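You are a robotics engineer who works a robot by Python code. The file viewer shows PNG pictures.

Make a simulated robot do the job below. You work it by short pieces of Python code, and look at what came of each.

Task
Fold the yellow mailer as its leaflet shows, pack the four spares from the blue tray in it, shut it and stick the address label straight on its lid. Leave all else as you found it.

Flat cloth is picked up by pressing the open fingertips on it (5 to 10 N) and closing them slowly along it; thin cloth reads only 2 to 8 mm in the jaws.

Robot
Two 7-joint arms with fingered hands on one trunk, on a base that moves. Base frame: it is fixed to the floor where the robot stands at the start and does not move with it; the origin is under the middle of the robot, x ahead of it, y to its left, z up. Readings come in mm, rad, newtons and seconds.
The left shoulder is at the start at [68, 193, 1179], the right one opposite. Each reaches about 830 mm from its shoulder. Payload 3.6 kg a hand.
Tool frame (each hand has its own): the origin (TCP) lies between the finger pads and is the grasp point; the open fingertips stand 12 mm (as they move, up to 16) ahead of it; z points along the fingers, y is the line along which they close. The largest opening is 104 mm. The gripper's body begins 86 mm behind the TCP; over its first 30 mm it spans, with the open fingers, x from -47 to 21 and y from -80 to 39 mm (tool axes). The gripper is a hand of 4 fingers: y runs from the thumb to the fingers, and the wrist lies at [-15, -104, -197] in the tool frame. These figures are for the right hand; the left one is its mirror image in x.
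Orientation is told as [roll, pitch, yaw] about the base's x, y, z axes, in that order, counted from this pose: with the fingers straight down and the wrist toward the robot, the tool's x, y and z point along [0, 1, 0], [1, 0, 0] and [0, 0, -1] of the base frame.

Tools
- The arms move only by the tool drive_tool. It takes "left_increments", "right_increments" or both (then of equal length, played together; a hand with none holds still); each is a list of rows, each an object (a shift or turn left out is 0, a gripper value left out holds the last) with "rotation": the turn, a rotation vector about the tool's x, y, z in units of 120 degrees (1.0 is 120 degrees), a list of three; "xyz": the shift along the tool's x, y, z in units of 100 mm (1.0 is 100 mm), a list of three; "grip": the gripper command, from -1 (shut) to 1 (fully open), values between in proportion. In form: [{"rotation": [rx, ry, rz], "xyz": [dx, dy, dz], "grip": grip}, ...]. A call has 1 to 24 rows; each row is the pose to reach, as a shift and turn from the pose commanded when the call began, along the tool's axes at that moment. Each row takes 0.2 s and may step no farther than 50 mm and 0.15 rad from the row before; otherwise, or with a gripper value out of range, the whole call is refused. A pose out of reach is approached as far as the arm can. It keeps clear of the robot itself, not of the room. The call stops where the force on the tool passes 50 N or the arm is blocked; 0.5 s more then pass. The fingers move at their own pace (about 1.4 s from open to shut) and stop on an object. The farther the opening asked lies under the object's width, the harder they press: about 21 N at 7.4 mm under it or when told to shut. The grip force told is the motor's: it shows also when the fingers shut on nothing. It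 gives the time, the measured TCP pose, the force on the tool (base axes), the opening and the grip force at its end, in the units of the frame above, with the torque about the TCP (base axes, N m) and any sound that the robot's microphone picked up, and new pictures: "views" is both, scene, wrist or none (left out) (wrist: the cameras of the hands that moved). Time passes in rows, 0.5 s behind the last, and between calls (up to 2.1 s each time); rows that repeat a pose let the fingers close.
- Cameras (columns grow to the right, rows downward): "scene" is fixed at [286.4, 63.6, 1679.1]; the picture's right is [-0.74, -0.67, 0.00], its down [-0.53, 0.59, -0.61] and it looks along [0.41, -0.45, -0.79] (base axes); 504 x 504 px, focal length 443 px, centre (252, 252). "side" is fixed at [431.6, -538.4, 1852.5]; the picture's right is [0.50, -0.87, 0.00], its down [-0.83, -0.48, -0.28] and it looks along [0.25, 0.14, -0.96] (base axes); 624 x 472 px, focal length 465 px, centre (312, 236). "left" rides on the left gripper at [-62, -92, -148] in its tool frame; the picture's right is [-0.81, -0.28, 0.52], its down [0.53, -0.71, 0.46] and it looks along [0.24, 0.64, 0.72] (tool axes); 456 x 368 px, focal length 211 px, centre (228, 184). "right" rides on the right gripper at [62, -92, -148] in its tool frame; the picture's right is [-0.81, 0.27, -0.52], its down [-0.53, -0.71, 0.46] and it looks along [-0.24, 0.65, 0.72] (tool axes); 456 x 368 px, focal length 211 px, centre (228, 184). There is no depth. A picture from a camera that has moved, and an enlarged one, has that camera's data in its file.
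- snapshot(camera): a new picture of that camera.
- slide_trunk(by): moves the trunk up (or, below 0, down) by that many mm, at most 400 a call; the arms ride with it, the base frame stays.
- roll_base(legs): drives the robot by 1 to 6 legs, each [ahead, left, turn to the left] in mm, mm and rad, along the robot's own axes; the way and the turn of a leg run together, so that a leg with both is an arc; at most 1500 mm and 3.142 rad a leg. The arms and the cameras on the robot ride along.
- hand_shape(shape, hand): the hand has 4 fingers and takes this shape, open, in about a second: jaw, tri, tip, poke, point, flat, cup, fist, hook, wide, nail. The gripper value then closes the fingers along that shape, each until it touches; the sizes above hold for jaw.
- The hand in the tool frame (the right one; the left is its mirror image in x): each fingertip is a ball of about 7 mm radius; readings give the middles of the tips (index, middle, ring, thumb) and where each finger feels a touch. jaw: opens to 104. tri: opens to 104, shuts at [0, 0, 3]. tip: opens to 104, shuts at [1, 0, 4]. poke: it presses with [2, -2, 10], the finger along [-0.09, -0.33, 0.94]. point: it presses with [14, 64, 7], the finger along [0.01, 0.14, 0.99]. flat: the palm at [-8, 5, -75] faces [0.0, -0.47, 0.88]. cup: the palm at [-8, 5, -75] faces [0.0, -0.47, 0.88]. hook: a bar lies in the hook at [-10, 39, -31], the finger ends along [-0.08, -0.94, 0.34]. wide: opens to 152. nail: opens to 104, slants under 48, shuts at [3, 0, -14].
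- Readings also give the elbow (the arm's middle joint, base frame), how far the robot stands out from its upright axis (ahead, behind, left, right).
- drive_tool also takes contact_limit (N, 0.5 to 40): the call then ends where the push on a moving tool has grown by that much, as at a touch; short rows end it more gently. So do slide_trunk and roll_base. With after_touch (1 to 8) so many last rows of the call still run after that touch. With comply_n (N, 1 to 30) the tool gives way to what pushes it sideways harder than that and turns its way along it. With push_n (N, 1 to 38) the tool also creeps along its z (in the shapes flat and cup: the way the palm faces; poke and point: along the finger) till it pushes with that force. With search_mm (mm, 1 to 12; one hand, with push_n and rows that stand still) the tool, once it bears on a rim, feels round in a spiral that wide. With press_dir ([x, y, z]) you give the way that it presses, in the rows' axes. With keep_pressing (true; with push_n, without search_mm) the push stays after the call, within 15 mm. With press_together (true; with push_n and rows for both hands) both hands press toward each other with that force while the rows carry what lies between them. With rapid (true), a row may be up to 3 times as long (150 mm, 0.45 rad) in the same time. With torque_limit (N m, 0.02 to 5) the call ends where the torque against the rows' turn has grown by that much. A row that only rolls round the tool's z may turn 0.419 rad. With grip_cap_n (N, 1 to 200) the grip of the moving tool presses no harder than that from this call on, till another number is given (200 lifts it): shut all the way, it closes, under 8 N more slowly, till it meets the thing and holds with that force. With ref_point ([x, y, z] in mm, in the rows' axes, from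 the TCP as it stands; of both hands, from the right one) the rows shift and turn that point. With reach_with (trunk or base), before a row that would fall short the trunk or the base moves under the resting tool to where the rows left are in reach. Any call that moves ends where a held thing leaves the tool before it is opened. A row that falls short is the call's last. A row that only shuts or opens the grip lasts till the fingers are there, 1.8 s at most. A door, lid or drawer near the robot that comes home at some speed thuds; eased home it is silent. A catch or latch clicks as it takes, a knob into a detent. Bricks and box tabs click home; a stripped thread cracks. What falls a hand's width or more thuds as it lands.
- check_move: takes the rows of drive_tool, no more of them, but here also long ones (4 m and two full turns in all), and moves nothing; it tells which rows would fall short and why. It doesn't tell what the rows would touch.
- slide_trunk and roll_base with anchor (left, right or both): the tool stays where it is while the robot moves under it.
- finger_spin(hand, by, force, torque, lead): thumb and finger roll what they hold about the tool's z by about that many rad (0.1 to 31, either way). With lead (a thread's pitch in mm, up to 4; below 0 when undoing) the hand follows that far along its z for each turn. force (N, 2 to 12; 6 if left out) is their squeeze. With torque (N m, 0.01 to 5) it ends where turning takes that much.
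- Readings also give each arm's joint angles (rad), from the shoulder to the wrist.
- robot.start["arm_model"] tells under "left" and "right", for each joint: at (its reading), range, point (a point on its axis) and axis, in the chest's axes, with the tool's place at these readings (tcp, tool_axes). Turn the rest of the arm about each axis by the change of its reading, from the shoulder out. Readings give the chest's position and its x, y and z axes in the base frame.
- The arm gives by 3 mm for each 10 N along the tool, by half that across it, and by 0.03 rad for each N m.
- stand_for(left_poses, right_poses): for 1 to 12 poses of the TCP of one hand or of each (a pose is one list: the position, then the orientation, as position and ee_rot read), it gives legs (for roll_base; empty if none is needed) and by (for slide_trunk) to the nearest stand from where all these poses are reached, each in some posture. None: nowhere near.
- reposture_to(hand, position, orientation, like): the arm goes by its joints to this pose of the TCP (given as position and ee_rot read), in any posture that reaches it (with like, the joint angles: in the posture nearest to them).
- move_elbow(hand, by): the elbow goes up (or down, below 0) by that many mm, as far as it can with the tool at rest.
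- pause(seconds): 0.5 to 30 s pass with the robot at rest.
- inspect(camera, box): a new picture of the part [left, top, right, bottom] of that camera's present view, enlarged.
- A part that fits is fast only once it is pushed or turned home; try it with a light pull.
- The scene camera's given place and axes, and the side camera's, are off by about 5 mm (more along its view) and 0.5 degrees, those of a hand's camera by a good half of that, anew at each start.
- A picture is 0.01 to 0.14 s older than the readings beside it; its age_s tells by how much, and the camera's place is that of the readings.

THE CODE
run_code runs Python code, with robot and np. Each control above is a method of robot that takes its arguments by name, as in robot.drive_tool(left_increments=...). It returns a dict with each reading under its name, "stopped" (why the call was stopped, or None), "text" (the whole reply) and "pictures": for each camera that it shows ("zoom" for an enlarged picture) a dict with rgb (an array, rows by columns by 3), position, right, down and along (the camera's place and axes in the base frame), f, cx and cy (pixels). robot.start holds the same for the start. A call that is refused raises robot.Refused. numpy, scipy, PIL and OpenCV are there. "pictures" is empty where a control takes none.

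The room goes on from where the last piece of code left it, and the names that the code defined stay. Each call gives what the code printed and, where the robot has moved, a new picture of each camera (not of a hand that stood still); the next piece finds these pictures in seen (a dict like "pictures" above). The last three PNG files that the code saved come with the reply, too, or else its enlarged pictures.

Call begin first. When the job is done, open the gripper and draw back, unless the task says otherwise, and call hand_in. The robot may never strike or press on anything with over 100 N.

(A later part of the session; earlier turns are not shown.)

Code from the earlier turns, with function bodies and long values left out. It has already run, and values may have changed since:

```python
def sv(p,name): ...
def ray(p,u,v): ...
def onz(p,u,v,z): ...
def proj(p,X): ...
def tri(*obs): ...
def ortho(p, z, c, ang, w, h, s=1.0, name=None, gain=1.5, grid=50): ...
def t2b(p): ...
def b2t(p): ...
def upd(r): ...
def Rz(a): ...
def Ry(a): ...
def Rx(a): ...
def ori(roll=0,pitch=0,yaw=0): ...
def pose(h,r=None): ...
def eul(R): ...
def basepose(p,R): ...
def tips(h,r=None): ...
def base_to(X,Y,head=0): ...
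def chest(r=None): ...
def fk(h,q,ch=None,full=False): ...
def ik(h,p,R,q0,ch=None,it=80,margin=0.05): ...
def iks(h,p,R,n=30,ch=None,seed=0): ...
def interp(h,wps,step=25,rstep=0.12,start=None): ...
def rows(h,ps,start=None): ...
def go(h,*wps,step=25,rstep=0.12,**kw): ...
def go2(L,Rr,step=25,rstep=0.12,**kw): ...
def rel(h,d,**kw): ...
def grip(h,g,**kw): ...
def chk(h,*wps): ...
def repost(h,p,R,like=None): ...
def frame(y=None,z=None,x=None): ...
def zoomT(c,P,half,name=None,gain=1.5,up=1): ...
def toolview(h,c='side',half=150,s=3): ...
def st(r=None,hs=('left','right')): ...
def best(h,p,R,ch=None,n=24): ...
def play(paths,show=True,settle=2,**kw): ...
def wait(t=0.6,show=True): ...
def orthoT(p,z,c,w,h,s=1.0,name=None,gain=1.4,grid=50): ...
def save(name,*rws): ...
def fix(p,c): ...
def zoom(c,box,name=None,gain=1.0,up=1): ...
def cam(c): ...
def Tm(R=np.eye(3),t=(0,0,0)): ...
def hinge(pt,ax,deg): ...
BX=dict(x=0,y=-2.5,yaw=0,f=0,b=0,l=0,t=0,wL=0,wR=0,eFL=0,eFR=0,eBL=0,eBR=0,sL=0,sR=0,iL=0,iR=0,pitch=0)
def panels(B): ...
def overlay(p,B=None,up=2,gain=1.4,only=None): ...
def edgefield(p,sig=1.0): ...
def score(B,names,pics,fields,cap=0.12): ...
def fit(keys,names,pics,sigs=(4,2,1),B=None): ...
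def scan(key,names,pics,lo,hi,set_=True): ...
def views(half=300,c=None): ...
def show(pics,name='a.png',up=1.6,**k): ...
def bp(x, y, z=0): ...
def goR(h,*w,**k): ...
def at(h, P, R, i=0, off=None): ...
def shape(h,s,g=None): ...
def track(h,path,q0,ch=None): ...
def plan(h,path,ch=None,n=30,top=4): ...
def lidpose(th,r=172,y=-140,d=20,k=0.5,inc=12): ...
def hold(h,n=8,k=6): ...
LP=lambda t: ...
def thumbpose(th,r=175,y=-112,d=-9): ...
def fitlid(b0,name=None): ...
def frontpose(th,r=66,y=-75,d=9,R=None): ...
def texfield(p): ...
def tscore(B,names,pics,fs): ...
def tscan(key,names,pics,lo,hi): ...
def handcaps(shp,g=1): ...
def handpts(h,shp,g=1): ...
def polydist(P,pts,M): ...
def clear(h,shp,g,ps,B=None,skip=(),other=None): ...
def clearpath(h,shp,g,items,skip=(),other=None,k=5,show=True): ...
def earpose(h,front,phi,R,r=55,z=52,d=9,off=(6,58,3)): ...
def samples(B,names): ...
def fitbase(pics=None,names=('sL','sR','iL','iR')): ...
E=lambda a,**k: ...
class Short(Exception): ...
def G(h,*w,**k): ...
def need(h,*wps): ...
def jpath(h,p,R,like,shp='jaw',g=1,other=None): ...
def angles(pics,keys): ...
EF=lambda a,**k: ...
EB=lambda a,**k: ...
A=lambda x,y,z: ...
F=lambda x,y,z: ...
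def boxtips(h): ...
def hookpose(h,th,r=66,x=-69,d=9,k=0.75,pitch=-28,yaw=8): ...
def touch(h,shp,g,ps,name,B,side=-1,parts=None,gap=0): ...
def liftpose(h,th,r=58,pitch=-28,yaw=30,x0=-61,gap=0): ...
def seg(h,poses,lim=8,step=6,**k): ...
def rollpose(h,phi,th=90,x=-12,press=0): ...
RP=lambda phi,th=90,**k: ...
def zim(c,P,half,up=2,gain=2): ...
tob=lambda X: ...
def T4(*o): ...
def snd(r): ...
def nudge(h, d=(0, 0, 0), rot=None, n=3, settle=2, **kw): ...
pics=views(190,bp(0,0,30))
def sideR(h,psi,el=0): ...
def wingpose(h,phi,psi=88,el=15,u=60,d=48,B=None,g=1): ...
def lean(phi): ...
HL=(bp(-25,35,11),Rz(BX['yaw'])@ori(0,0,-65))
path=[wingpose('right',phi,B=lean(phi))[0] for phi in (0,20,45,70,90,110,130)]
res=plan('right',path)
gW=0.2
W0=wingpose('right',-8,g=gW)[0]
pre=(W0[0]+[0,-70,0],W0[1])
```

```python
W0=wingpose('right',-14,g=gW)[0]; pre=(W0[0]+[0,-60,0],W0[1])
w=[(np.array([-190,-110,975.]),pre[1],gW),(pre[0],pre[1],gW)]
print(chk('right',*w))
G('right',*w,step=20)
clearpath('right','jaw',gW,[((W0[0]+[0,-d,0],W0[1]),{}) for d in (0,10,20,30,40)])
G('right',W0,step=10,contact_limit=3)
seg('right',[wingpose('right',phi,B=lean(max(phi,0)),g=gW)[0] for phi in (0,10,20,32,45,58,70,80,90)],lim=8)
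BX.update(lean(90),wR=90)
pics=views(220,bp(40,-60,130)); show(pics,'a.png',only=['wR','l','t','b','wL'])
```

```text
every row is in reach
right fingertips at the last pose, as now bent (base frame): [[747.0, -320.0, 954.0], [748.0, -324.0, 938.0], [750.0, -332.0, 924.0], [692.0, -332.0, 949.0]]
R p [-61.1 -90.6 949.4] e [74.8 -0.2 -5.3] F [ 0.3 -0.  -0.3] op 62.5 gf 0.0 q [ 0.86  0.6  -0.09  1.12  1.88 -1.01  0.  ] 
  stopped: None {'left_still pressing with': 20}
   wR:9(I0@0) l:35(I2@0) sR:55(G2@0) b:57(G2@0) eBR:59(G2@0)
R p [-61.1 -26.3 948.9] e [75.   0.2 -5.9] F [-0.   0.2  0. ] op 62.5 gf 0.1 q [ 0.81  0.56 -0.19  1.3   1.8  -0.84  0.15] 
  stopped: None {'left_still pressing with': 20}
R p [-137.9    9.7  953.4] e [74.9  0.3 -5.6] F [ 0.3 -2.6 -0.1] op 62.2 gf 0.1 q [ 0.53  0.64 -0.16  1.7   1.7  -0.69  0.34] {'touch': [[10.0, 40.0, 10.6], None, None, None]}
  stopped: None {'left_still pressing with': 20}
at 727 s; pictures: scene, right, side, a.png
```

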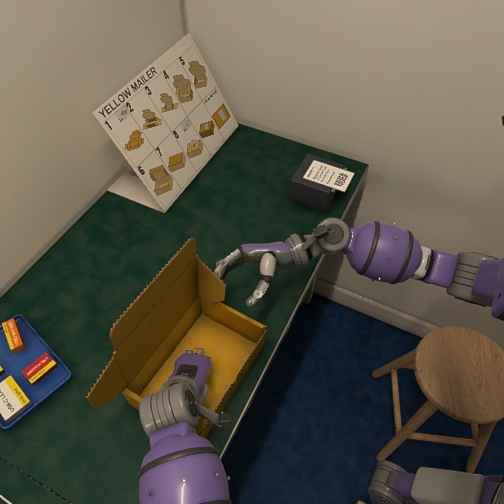

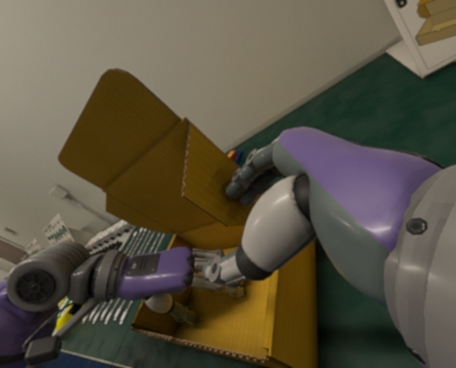

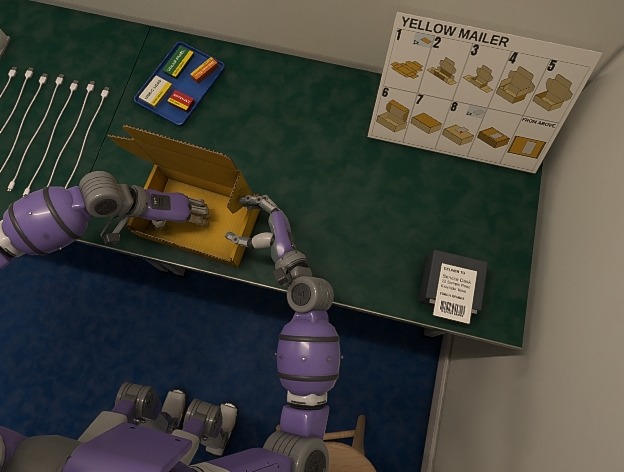

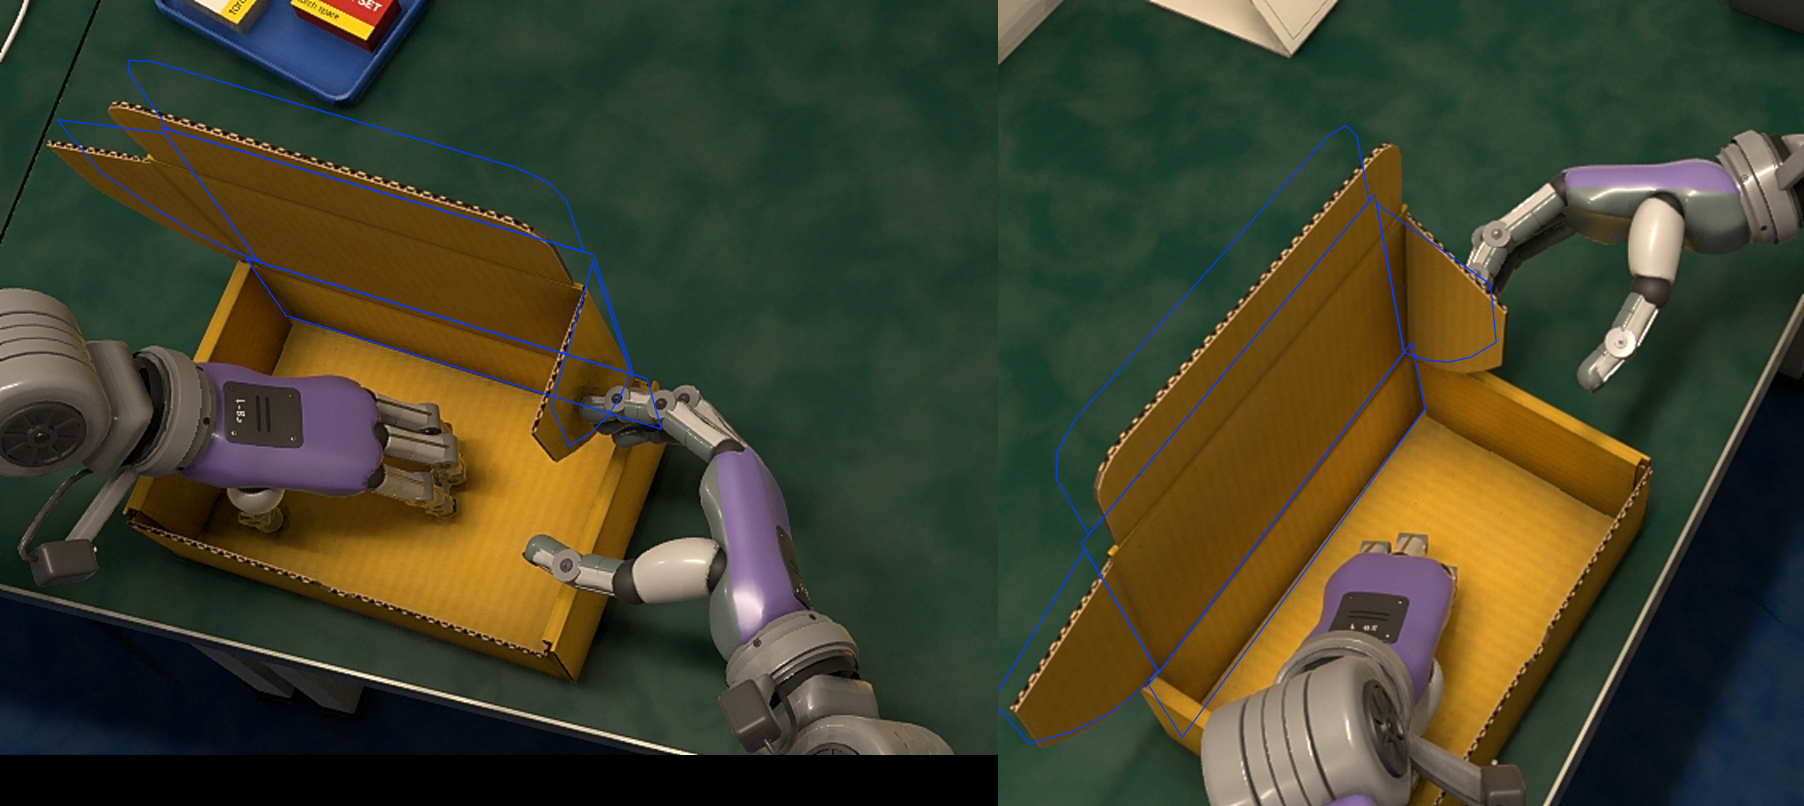

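```python
def lidstate(keys,rng=25,show_=True,pics=None,ln=('t','wL')):
    pics=pics or views(220,bp(40,0,130))
    tscan('l',list(ln),pics,BX['l']-rng,BX['l']+rng)
    for k in keys: tscan(k,[k],pics,BX[k]-rng,BX[k]+rng)
    fit(['l']+list(keys),['l','t','wL','wR'],pics,sigs=(2,1))
    if show_: show(pics,'a.png',only=['wR','l','t','b','wL'])
    return pics
BX['b']=89
lidstate(['wR'],show_=False); print(boxtips('right'))
l0=BX['l']
seg('right',[wingpose('right',phi,B={'l':l,'b':89},g=gW,d=46)[0] for phi,l in ((100,l0-2),(108,l0-4),(115,l0-6))],lim=8)
BX.update(wR=115,l=l0-6)
lidstate(['wR']); print(boxtips('right'))
```

```text
l 6.5 score 0.56 median 0.15
wR 93.0 score 0.44 median 0.24
{'l': 7.0, 'wR': 93.1} 0.326
[[  31.1 -119.5  156.2]
 [  31.1 -121.9  139.3]
 [  32.2 -129.7  123.6]
 [ -45.3 -118.   150.1]]
R p [-130.2   31.9  951.4] e [75.2 -0.2 -5.2] F [-0.9 -2.4 -0. ] op 63.6 gf 0.0 q [ 0.56  0.6  -0.2   1.7   1.66 -0.67  0.36] {'touch': [[9.2, 41.1, 11.9], None, None, None]}
  stopped: None {'left_still pressing with': 20}
l 1.0 score 0.56 median 0.14
wR 120.5 score 0.51 median 0.26
{'l': 0.9, 'wR': 120.6} 0.332
[[  38.3  -95.1  153.6]
 [  37.5  -98.9  137.6]
 [  38.9 -106.6  122. ]
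 [ -38.9  -95.6  147.8]]
at 729 s; pictures: scene, right, side, a.png
```

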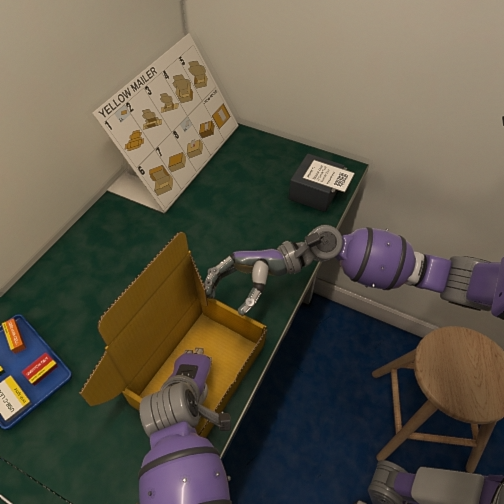

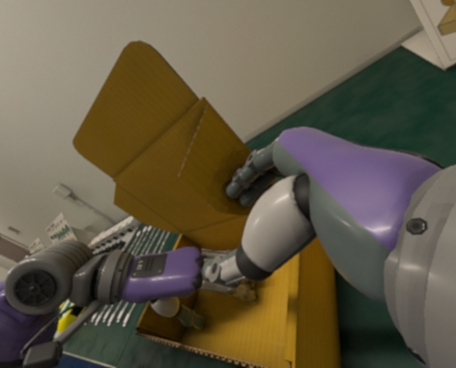

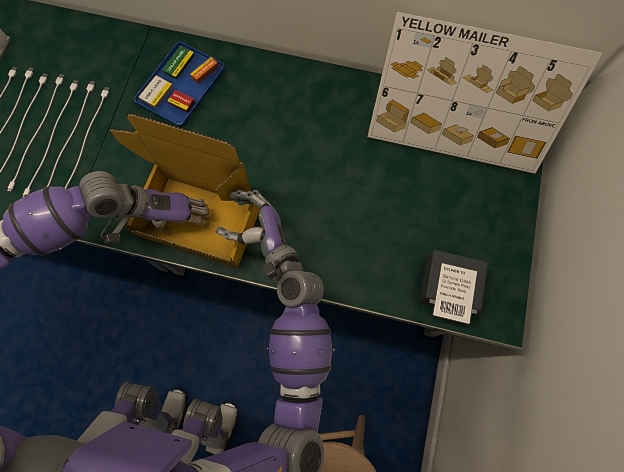

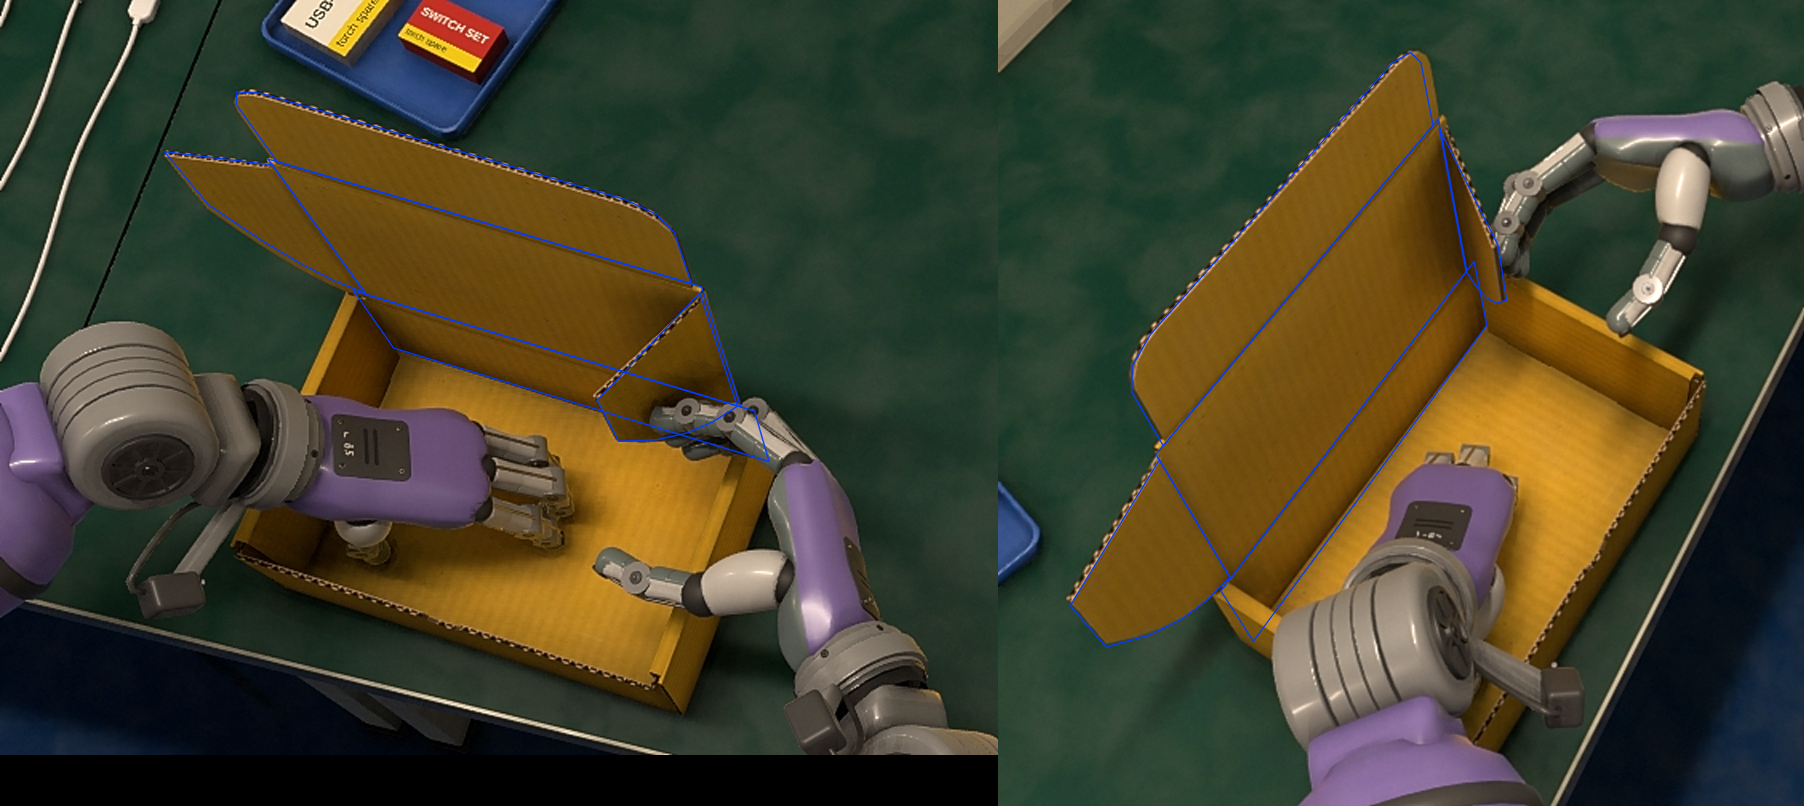

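```python
G('right',*[wingpose('right',phi,B={'l':2,'b':89},g=gW,d=46)[0] for phi in (105,90,75,62)],step=8,settle=2)
BX.update(wR=83,l=1)
lidstate(['wR']);
```

```text
R p [-128.7  -11.   949.5] e [75.1  0.1 -5.7] F [ 0.4 -0.4 -0.3] op 63.6 gf 0.0 q [ 0.55  0.63 -0.12  1.63  1.76 -0.74  0.26] 
  stopped: None {'left_still pressing with': 20}
l 0.5 score 0.56 median 0.15
wR 81.0 score 0.39 median 0.2
{'l': 0.5, 'wR': 81.3} 0.344
at 731 s; pictures: scene, right, side, a.png
```

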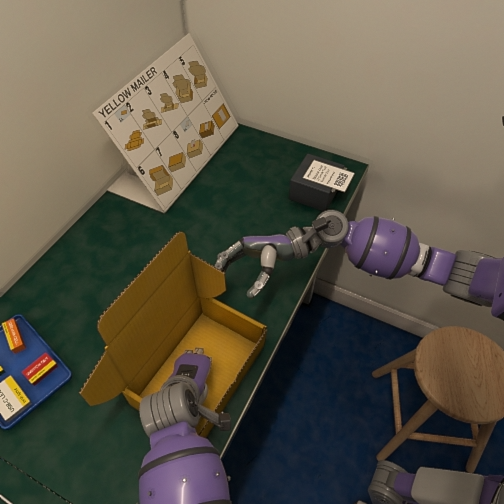

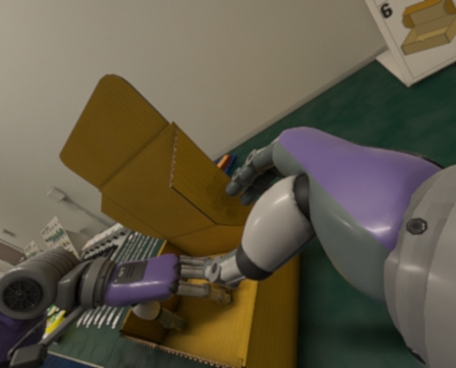

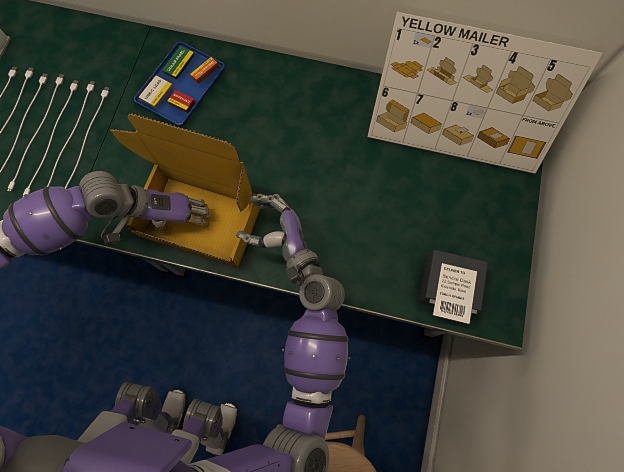

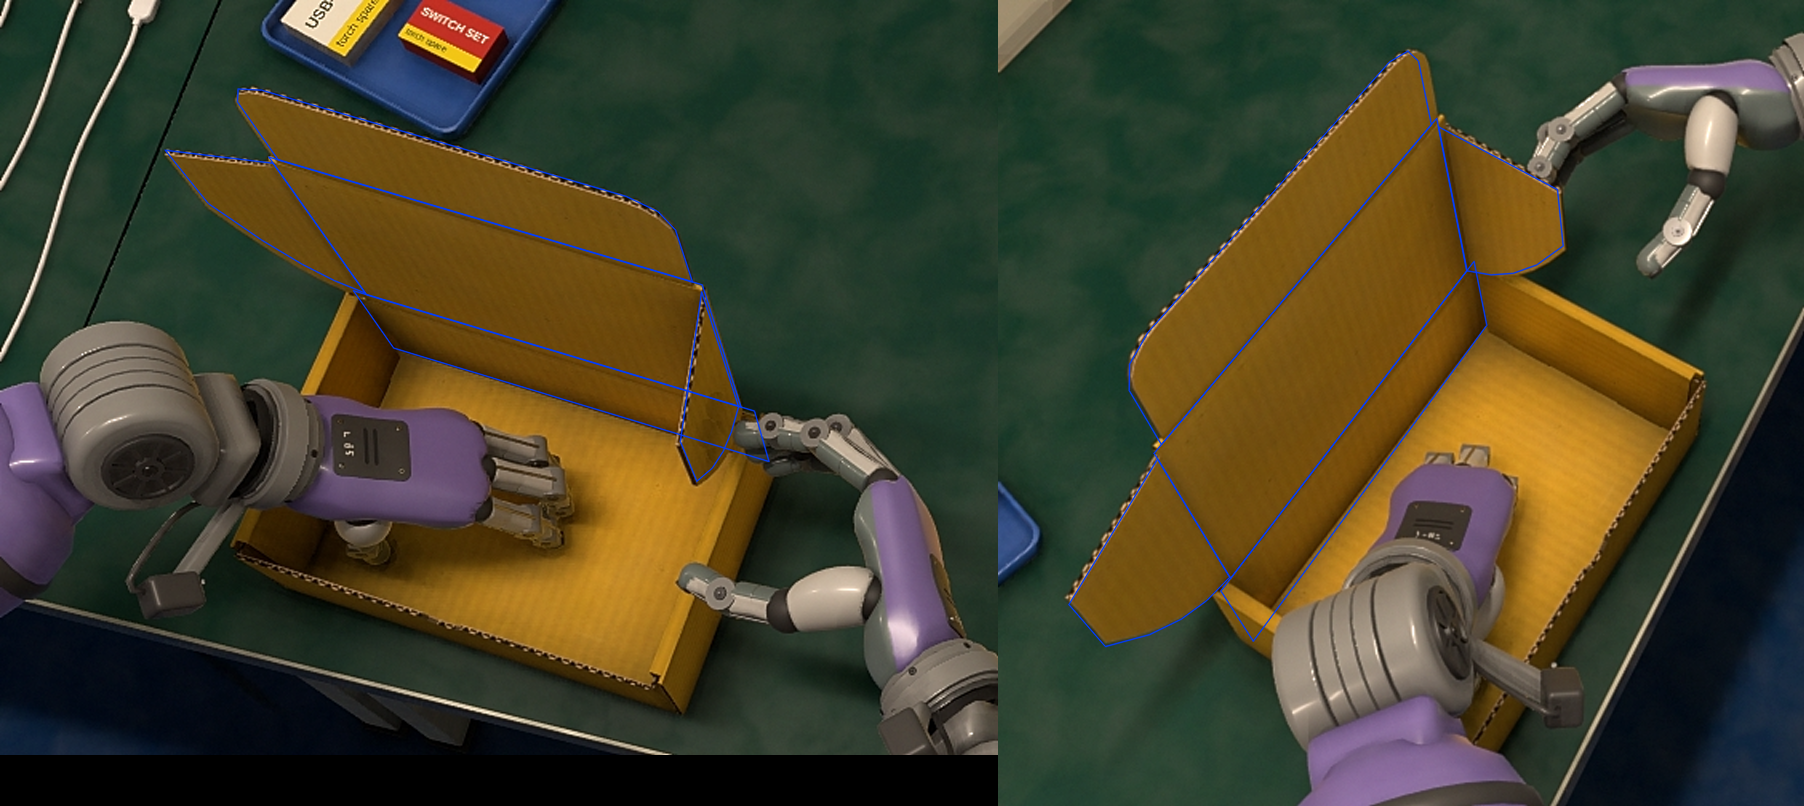

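```python
seg('right',[wingpose('right',phi,B={'l':l,'b':89},g=gW,d=46)[0] for phi,l in ((80,1),(95,1),(108,1),(116,0),(124,-2))],lim=8)
BX.update(wR=129,l=-2)
lidstate(['wR'],show_=False,rng=12)
if BX['wR']<127.5:
    seg('right',[wingpose('right',124+129.5-BX['wR'],B={'l':-3,'b':89},g=gW,d=46)[0]],lim=8); lidstate(['wR'],show_=False,rng=12)
G('right',*[wingpose('right',phi,B={'l':0,'b':89},g=gW,d=46)[0] for phi in (112,100,85,70)],step=8,settle=2)
BX.update(wR=88,l=0)
lidstate(['wR'],rng=12);
```

```text
R p [-125.5   38.8  953.9] e [75.2 -0.1 -5.4] F [-0.7 -2.4 -0.3] op 63.0 gf 0.0 q [ 0.59  0.61 -0.24  1.7   1.63 -0.65  0.4 ] {'touch': [[9.3, 40.3, 11.0], None, None, None]}
  stopped: None {'left_still pressing with': 20}
l -1.0 score 0.55 median 0.16
wR 128.0 score 0.52 median 0.31
{'l': -1.2, 'wR': 127.6} 0.338
R p [-127.8   -6.   953.2] e [75.2 -0.1 -5.3] F [ 0.3 -0.3  0.1] op 63.0 gf 0.2 q [ 0.56  0.64 -0.14  1.64  1.76 -0.73  0.28] 
  stopped: None {'left_still pressing with': 20}
l 0.0 score 0.56 median 0.15
wR 88.5 score 0.4 median 0.26
{'l': 0.2, 'wR': 89.4} 0.353
at 736 s; pictures: scene, right, side, a.png
```

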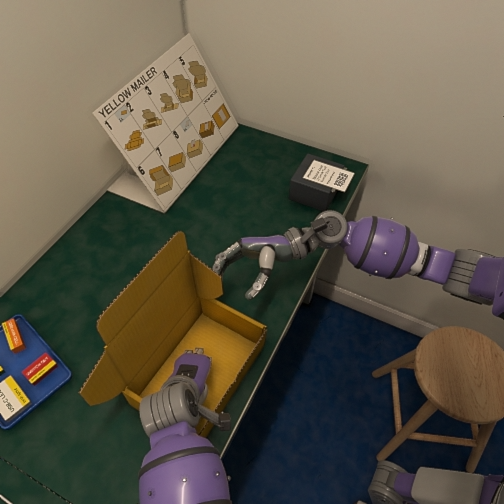

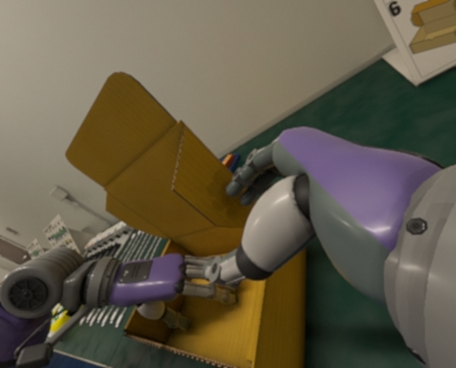

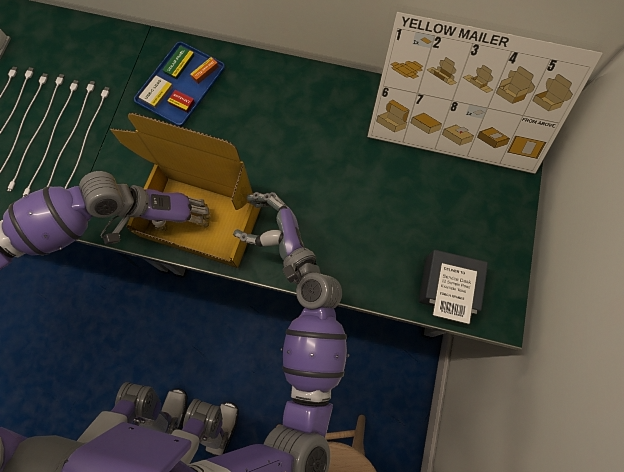

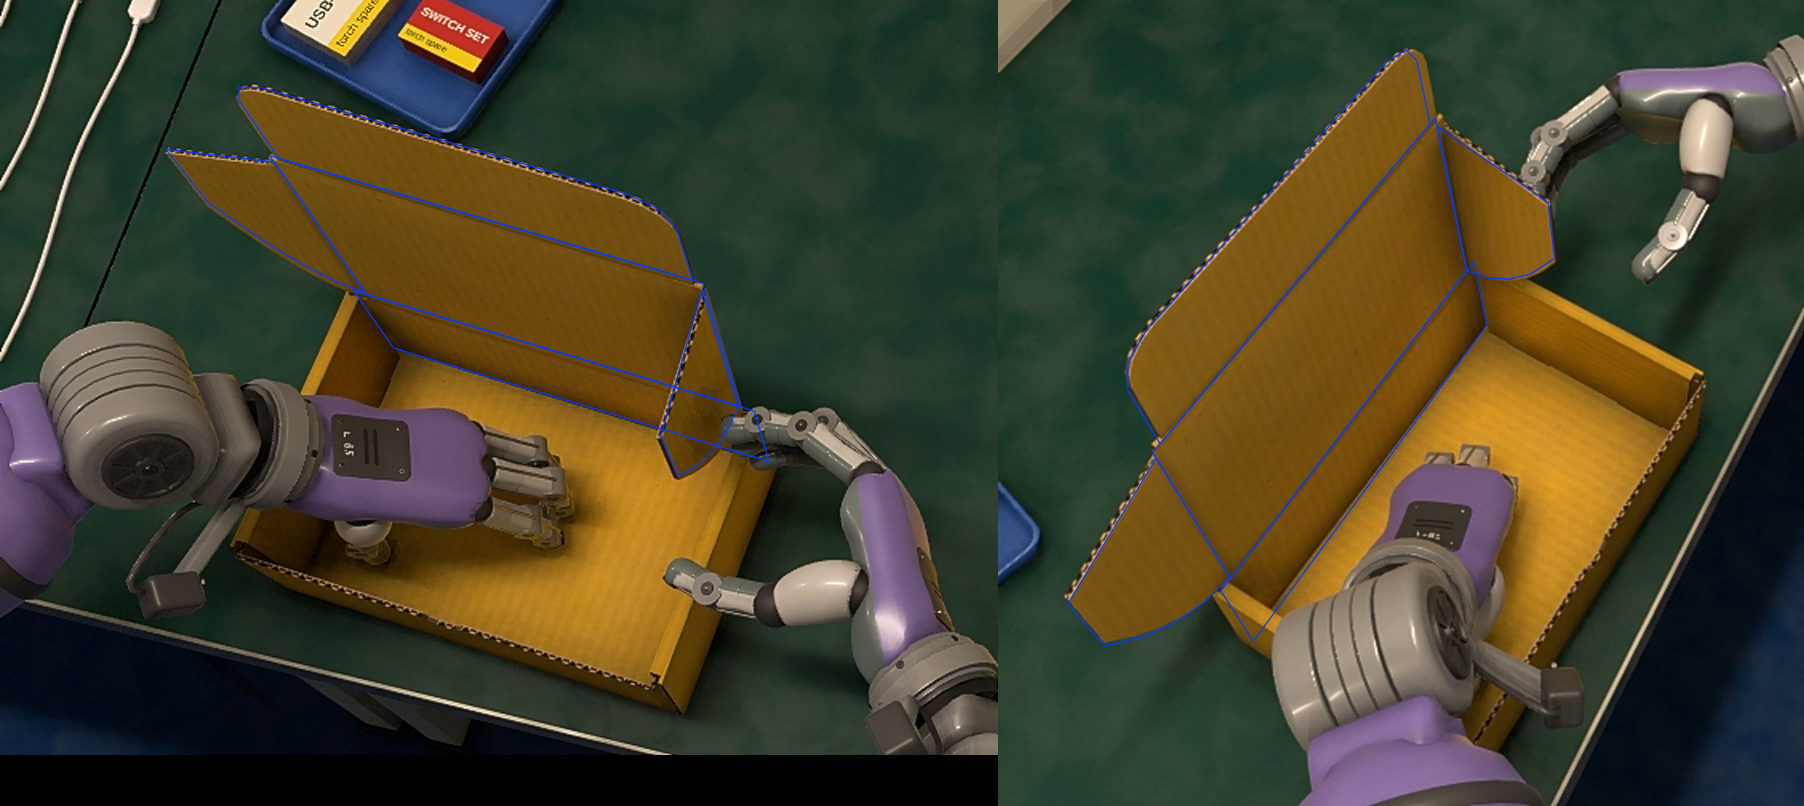

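```python
HR=(bp(-22,-15,11),Rz(BX['yaw'])@ori(0,0,52))
clearpath('right','jaw',0.5,[((HR[0]+[0,0,z],HR[1]),{}) for z in (0,40,80,120)],k=8)
p,R=pose('right')
G('right',(p+[0,-50,0],R),(np.array([-210,-110,975.]),R),step=20)
p,R=pose('left')
G('left',(p+[0,0,25],R),step=8)
W0=wingpose('left',-14,g=gW)[0]; pre=(W0[0]+[0,60,0],W0[1])
w=[(p+[-10,0,130],R),(np.array([-200,330,975.]),R,gW),(np.array([-180,370,975.]),pre[1],gW),(pre[0],pre[1],gW)]
print(chk('left',*w,W0))
G('left',*w,step=22)
w=[(np.array([-220,-40,975.]),HR[1],0.5),(HR[0]+[-10,0,125],HR[1],0.5),(HR[0]+[0,0,8],HR[1],0.5)]
print(chk('right',*w))
```

```text
base:-1(M2@0) table:2(M2@0) wR:14(drum0@0) f:20(T0@0) b:43(G0@0) l:43(G0@1) iR:50(wrist0@0) sR:52(wrist0@0)
R p [-212.5 -110.   976.4] e [75.1 -0.2 -5.4] F [-0.  -0.2 -0. ] op 63.0 gf 0.0 q [ 0.2   0.79  0.25  1.75  2.04 -0.9   0.14] 
  stopped: None {'left_still pressing with': 20}
L p [-144.1  166.   819.6] e [  0.3  -0.2 -68.4] F [ 0.1 -0.1  0.4] op 85.7 gf 0.0 q [ 1.23  0.45 -1.08  1.44  1.17 -0.98 -0.45] 
  stopped: stopped in row 5 (left hand): the held thing left the tool; the commanded pose is now the measured one 
L p [-143.   162.3  839.3] e [  0.8  -0.7 -68.4] F [-0.1  0.7  0.2] op 85.7 gf 0.1 q [ 1.25  0.46 -1.07  1.49  1.16 -1.01 -0.42] 
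every row is in reach
left fingertips at the last pose, as now bent (base frame): [[681.0, 40.0, 956.0], [680.0, 44.0, 939.0], [678.0, 52.0, 925.0], [582.0, 17.0, 950.0]]
L p [-52.1 344.1 951.1] e [-75.    0.1  -1.4] F [-0.1  0.5 -0.3] op 61.6 gf 0.0 q [ 1.06  0.7  -0.61  1.07  2.27 -0.86 -0.12] 
every row is in reach
right fingertips at the last pose, as now bent (base frame): [[593.0, -119.0, 817.0], [608.0, -126.0, 817.0], [623.0, -132.0, 821.0], [565.0, -191.0, 818.0]]
at 749 s; pictures: scene, right, left, side
```

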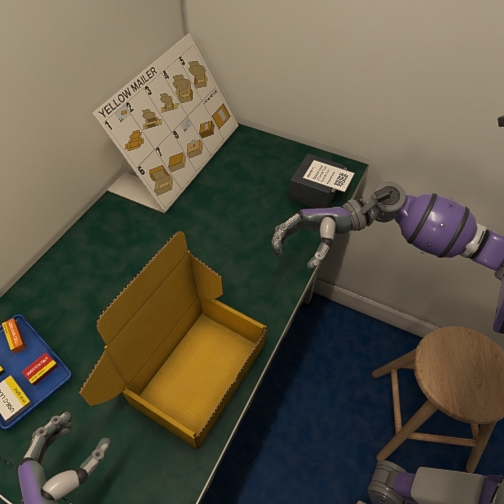

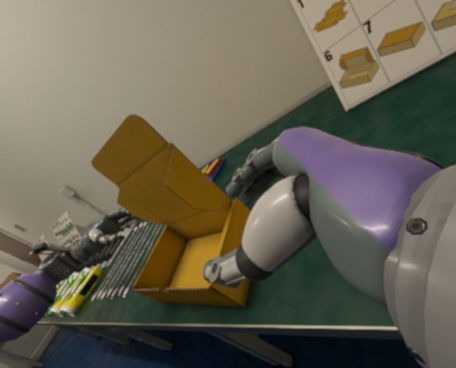

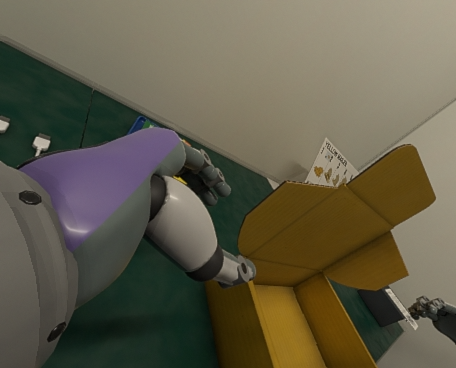

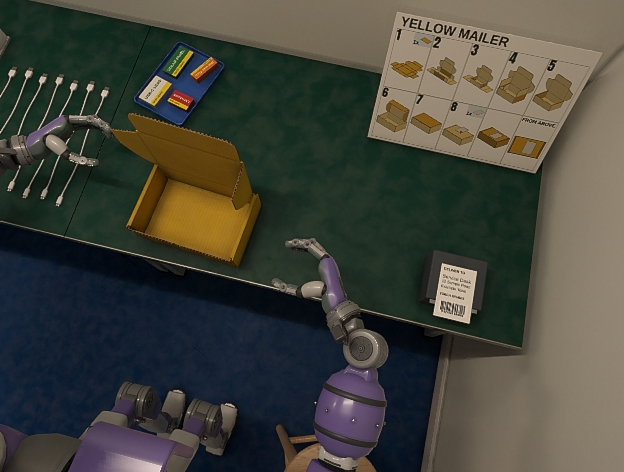

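```python
HR=(bp(-18,-5,11),Rz(BX['yaw'])@ori(0,0,42))
clearpath('right','jaw',0.4,[((HR[0]+[0,0,z],HR[1]),{'l':l}) for z in (0,40,80,120) for l in (0,)],k=6)
clearpath('right','jaw',0.4,[(HR,{'l':10,'b':91})],k=6)
G('right',(np.array([-220,-40,975.]),HR[1],0.4),(HR[0]+[-10,0,125],HR[1],0.4),(HR[0]+[0,0,8],HR[1],0.4),step=22)
G('right',(HR[0]-[0,0,4],HR[1],0.4),step=3,contact_limit=4)
r=hold('right',20,8)
G('left',W0,step=10,contact_limit=3)
seg('left',[wingpose('left',phi,B=lean(max(phi,0)),g=gW)[0] for phi in (0,10,20,32,45,58,70,80)]+[wingpose('left',phi,B={'l':l,'b':89},g=gW,d=46)[0] for phi,l in ((90,6),(100,5),(108,3),(115,1))],lim=8)
BX.update(wL=120,l=1)
lidstate(['wL'],ln=('t','wR'),rng=15);
```

```text
base:-1(M2@0) table:2(M2@0) f:20(T0@0) wR:29(drum0@0) b:38(G0@0) l:38(G0@1)
   base:-1(M2@0) table:2(M2@0) wR:6(drum0@0) f:20(T0@0) b:36(G0@0) l:41(palm0@0)
R p [-142.6  124.3  822.5] e [-0.2  0.  38.5] F [ 0.3  0.  -0. ] op 72.6 gf 0.0 q [ 1.    0.44 -0.85  1.68  0.62 -1.12  0.16] 
R p [-142.6  128.   814.5] e [-0.2 -0.1 38.5] F [-0.4 -0.7  0.5] op 72.5 gf 0.1 q [ 0.99  0.43 -0.85  1.66  0.61 -1.1   0.16] {'touch': [None, [-7.6, 43.1, 12.1], None, None]}
  stopped: stopped in row 5 (right hand): the force on the tool changed by as much as was asked; the commanded pose now lies on the row's line, as far along as the tool got 
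R p [-141.8  129.1  814.1] e [-0.4 -0.7 38.7] F [-1.6 -0.6 17.7] op 69.7 gf 0.1 q [ 0.99  0.43 -0.85  1.65  0.61 -1.08  0.15] {'touch': [None, [-7.7, 42.5, 11.6], None, [4.3, -49.9, 10.0]]}
  stopped: None {'right_still pressing with': 20}
L p [-47.3 283.9 950.7] e [-74.9   0.   -1.4] F [ 0.   0.4 -0. ] op 61.6 gf 0.1 q [ 1.06  0.64 -0.66  1.18  2.18 -0.71 -0.03] 
  stopped: None {'right_still pressing with': 20}
L p [-120.5  233.2  951.9] e [-75.   -0.2  -1.3] F [-0.5  1.8  0.5] op 62.4 gf 0.1 q [ 0.9   0.79 -0.76  1.62  2.08 -0.41  0.18] {'touch': [[-8.5, 40.2, 10.4], None, None, None]}
  stopped: None {'right_still pressing with': 20}
l 1.5 score 0.56 median 0.21
wL 117.0 score 0.47 median 0.24
{'l': 1.4, 'wL': 117.8} 0.373
at 771 s; pictures: scene, right, left, side, a.png
```

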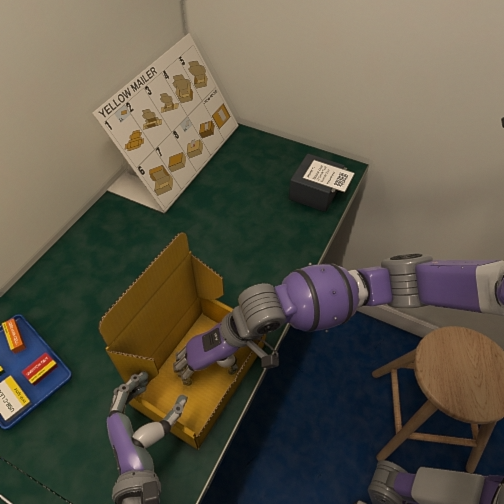

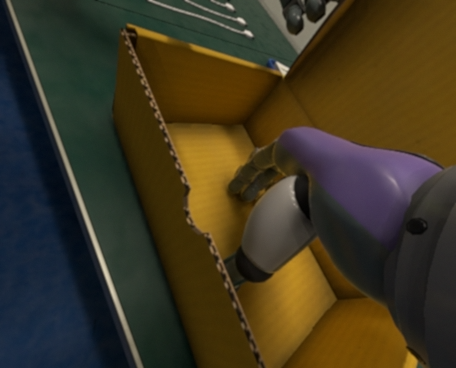

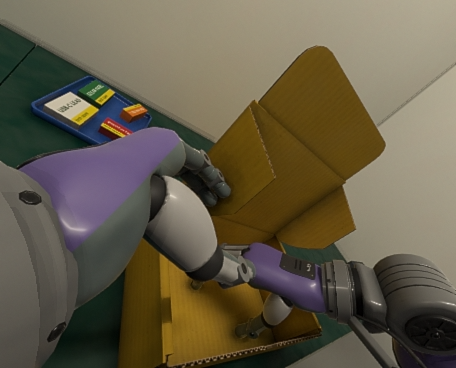

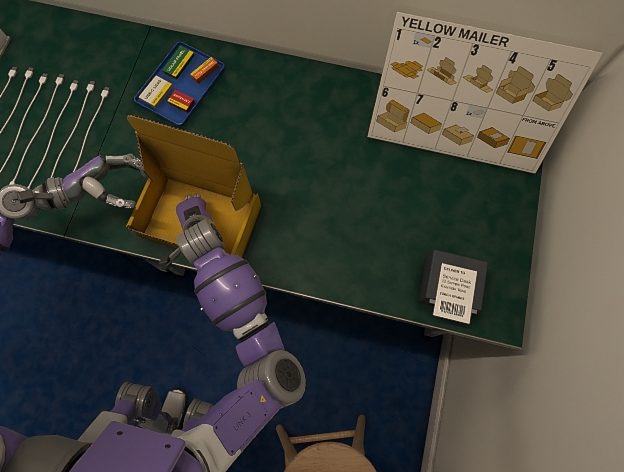

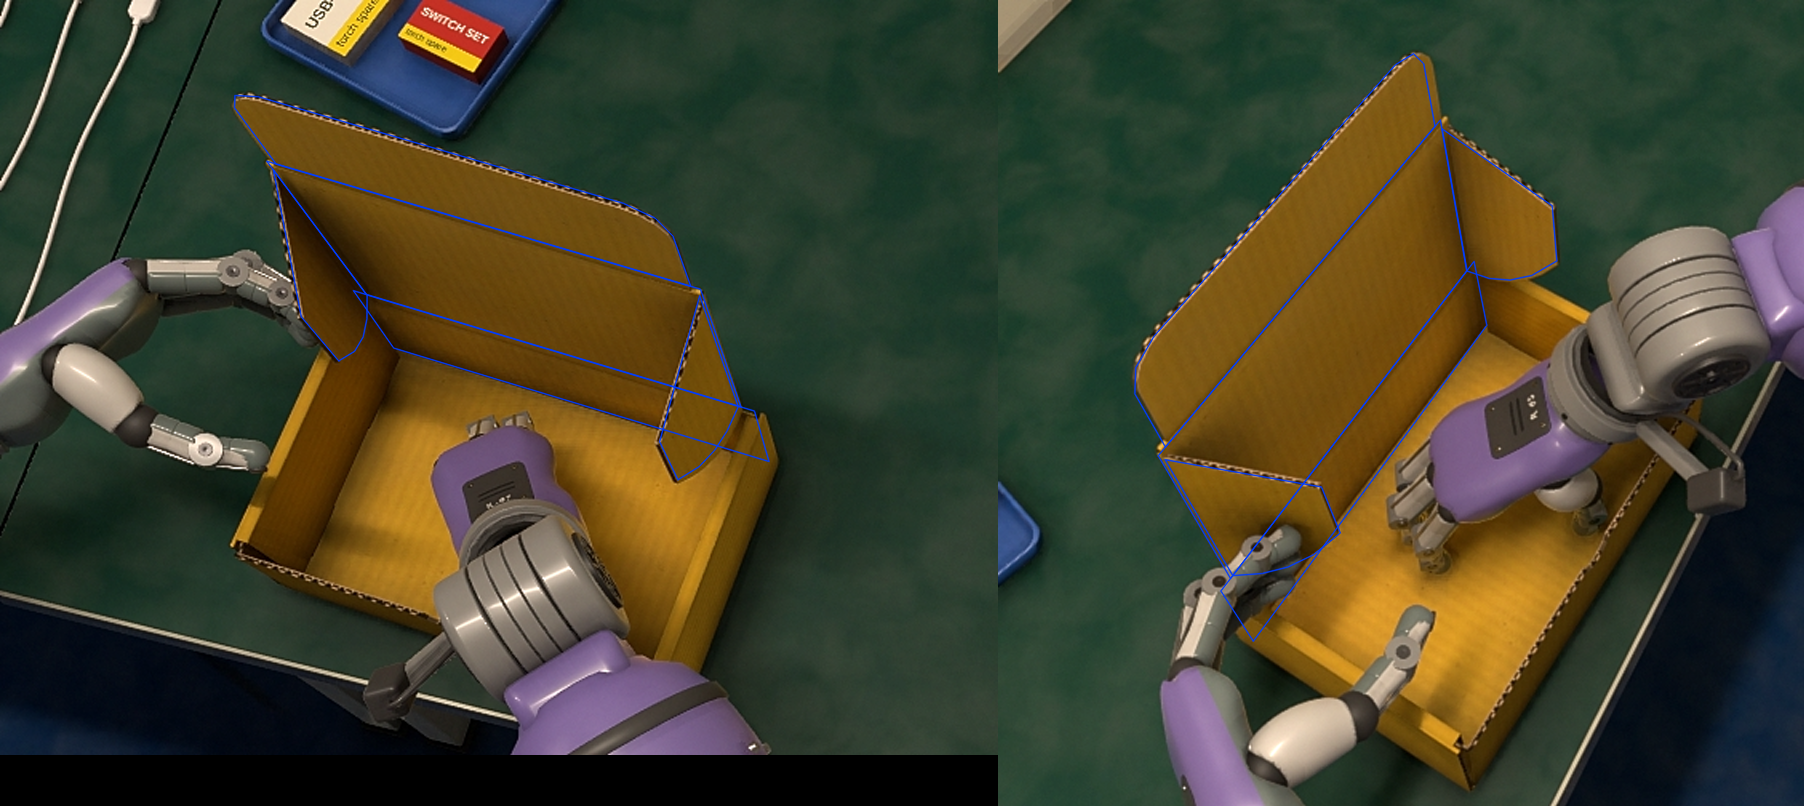

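```python
seg('left',[wingpose('left',phi,B={'l':l,'b':89},g=gW,d=46)[0] for phi,l in ((120,-0.5),(125.5,-2))],lim=8)
BX.update(wL=128,l=-1)
lidstate(['wL'],ln=('t','wR'),show_=False,rng=10)
G('left',*[wingpose('left',phi,B={'l':0,'b':89},g=gW,d=46)[0] for phi in (112,100,85,70)],step=8,settle=2)
BX.update(wL=88,l=0)
lidstate(['wL','wR'],ln=('t','wR'),rng=12);
```

```text
L p [-115.3  222.5  953.7] e [-75.3   0.1  -1.7] F [-0.6  1.8  0.2] op 62.4 gf 0.1 q [ 0.95  0.77 -0.82  1.59  2.1  -0.39  0.18] {'touch': [[-9.8, 40.5, 10.9], None, None, None]}
  stopped: None {'right_still pressing with': 20}
l -1.5 score 0.55 median 0.22
wL 128.5 score 0.49 median 0.3
{'l': -1.7, 'wL': 127.7} 0.369
L p [-112.3  265.7  953.2] e [-74.9   0.2  -1.6] F [ 0.  -0.3 -0.2] op 63.5 gf 0.0 q [ 0.9   0.8  -0.7   1.54  2.17 -0.52  0.08] 
  stopped: None {'right_still pressing with': 20}
l 0.0 score 0.55 median 0.21
wL 90.5 score 0.49 median 0.23
wR 88.9 score 0.39 median 0.21
{'l': 0.1, 'wL': 90.4, 'wR': 89.6} 0.405
at 775 s; pictures: scene, left, side, a.png
```

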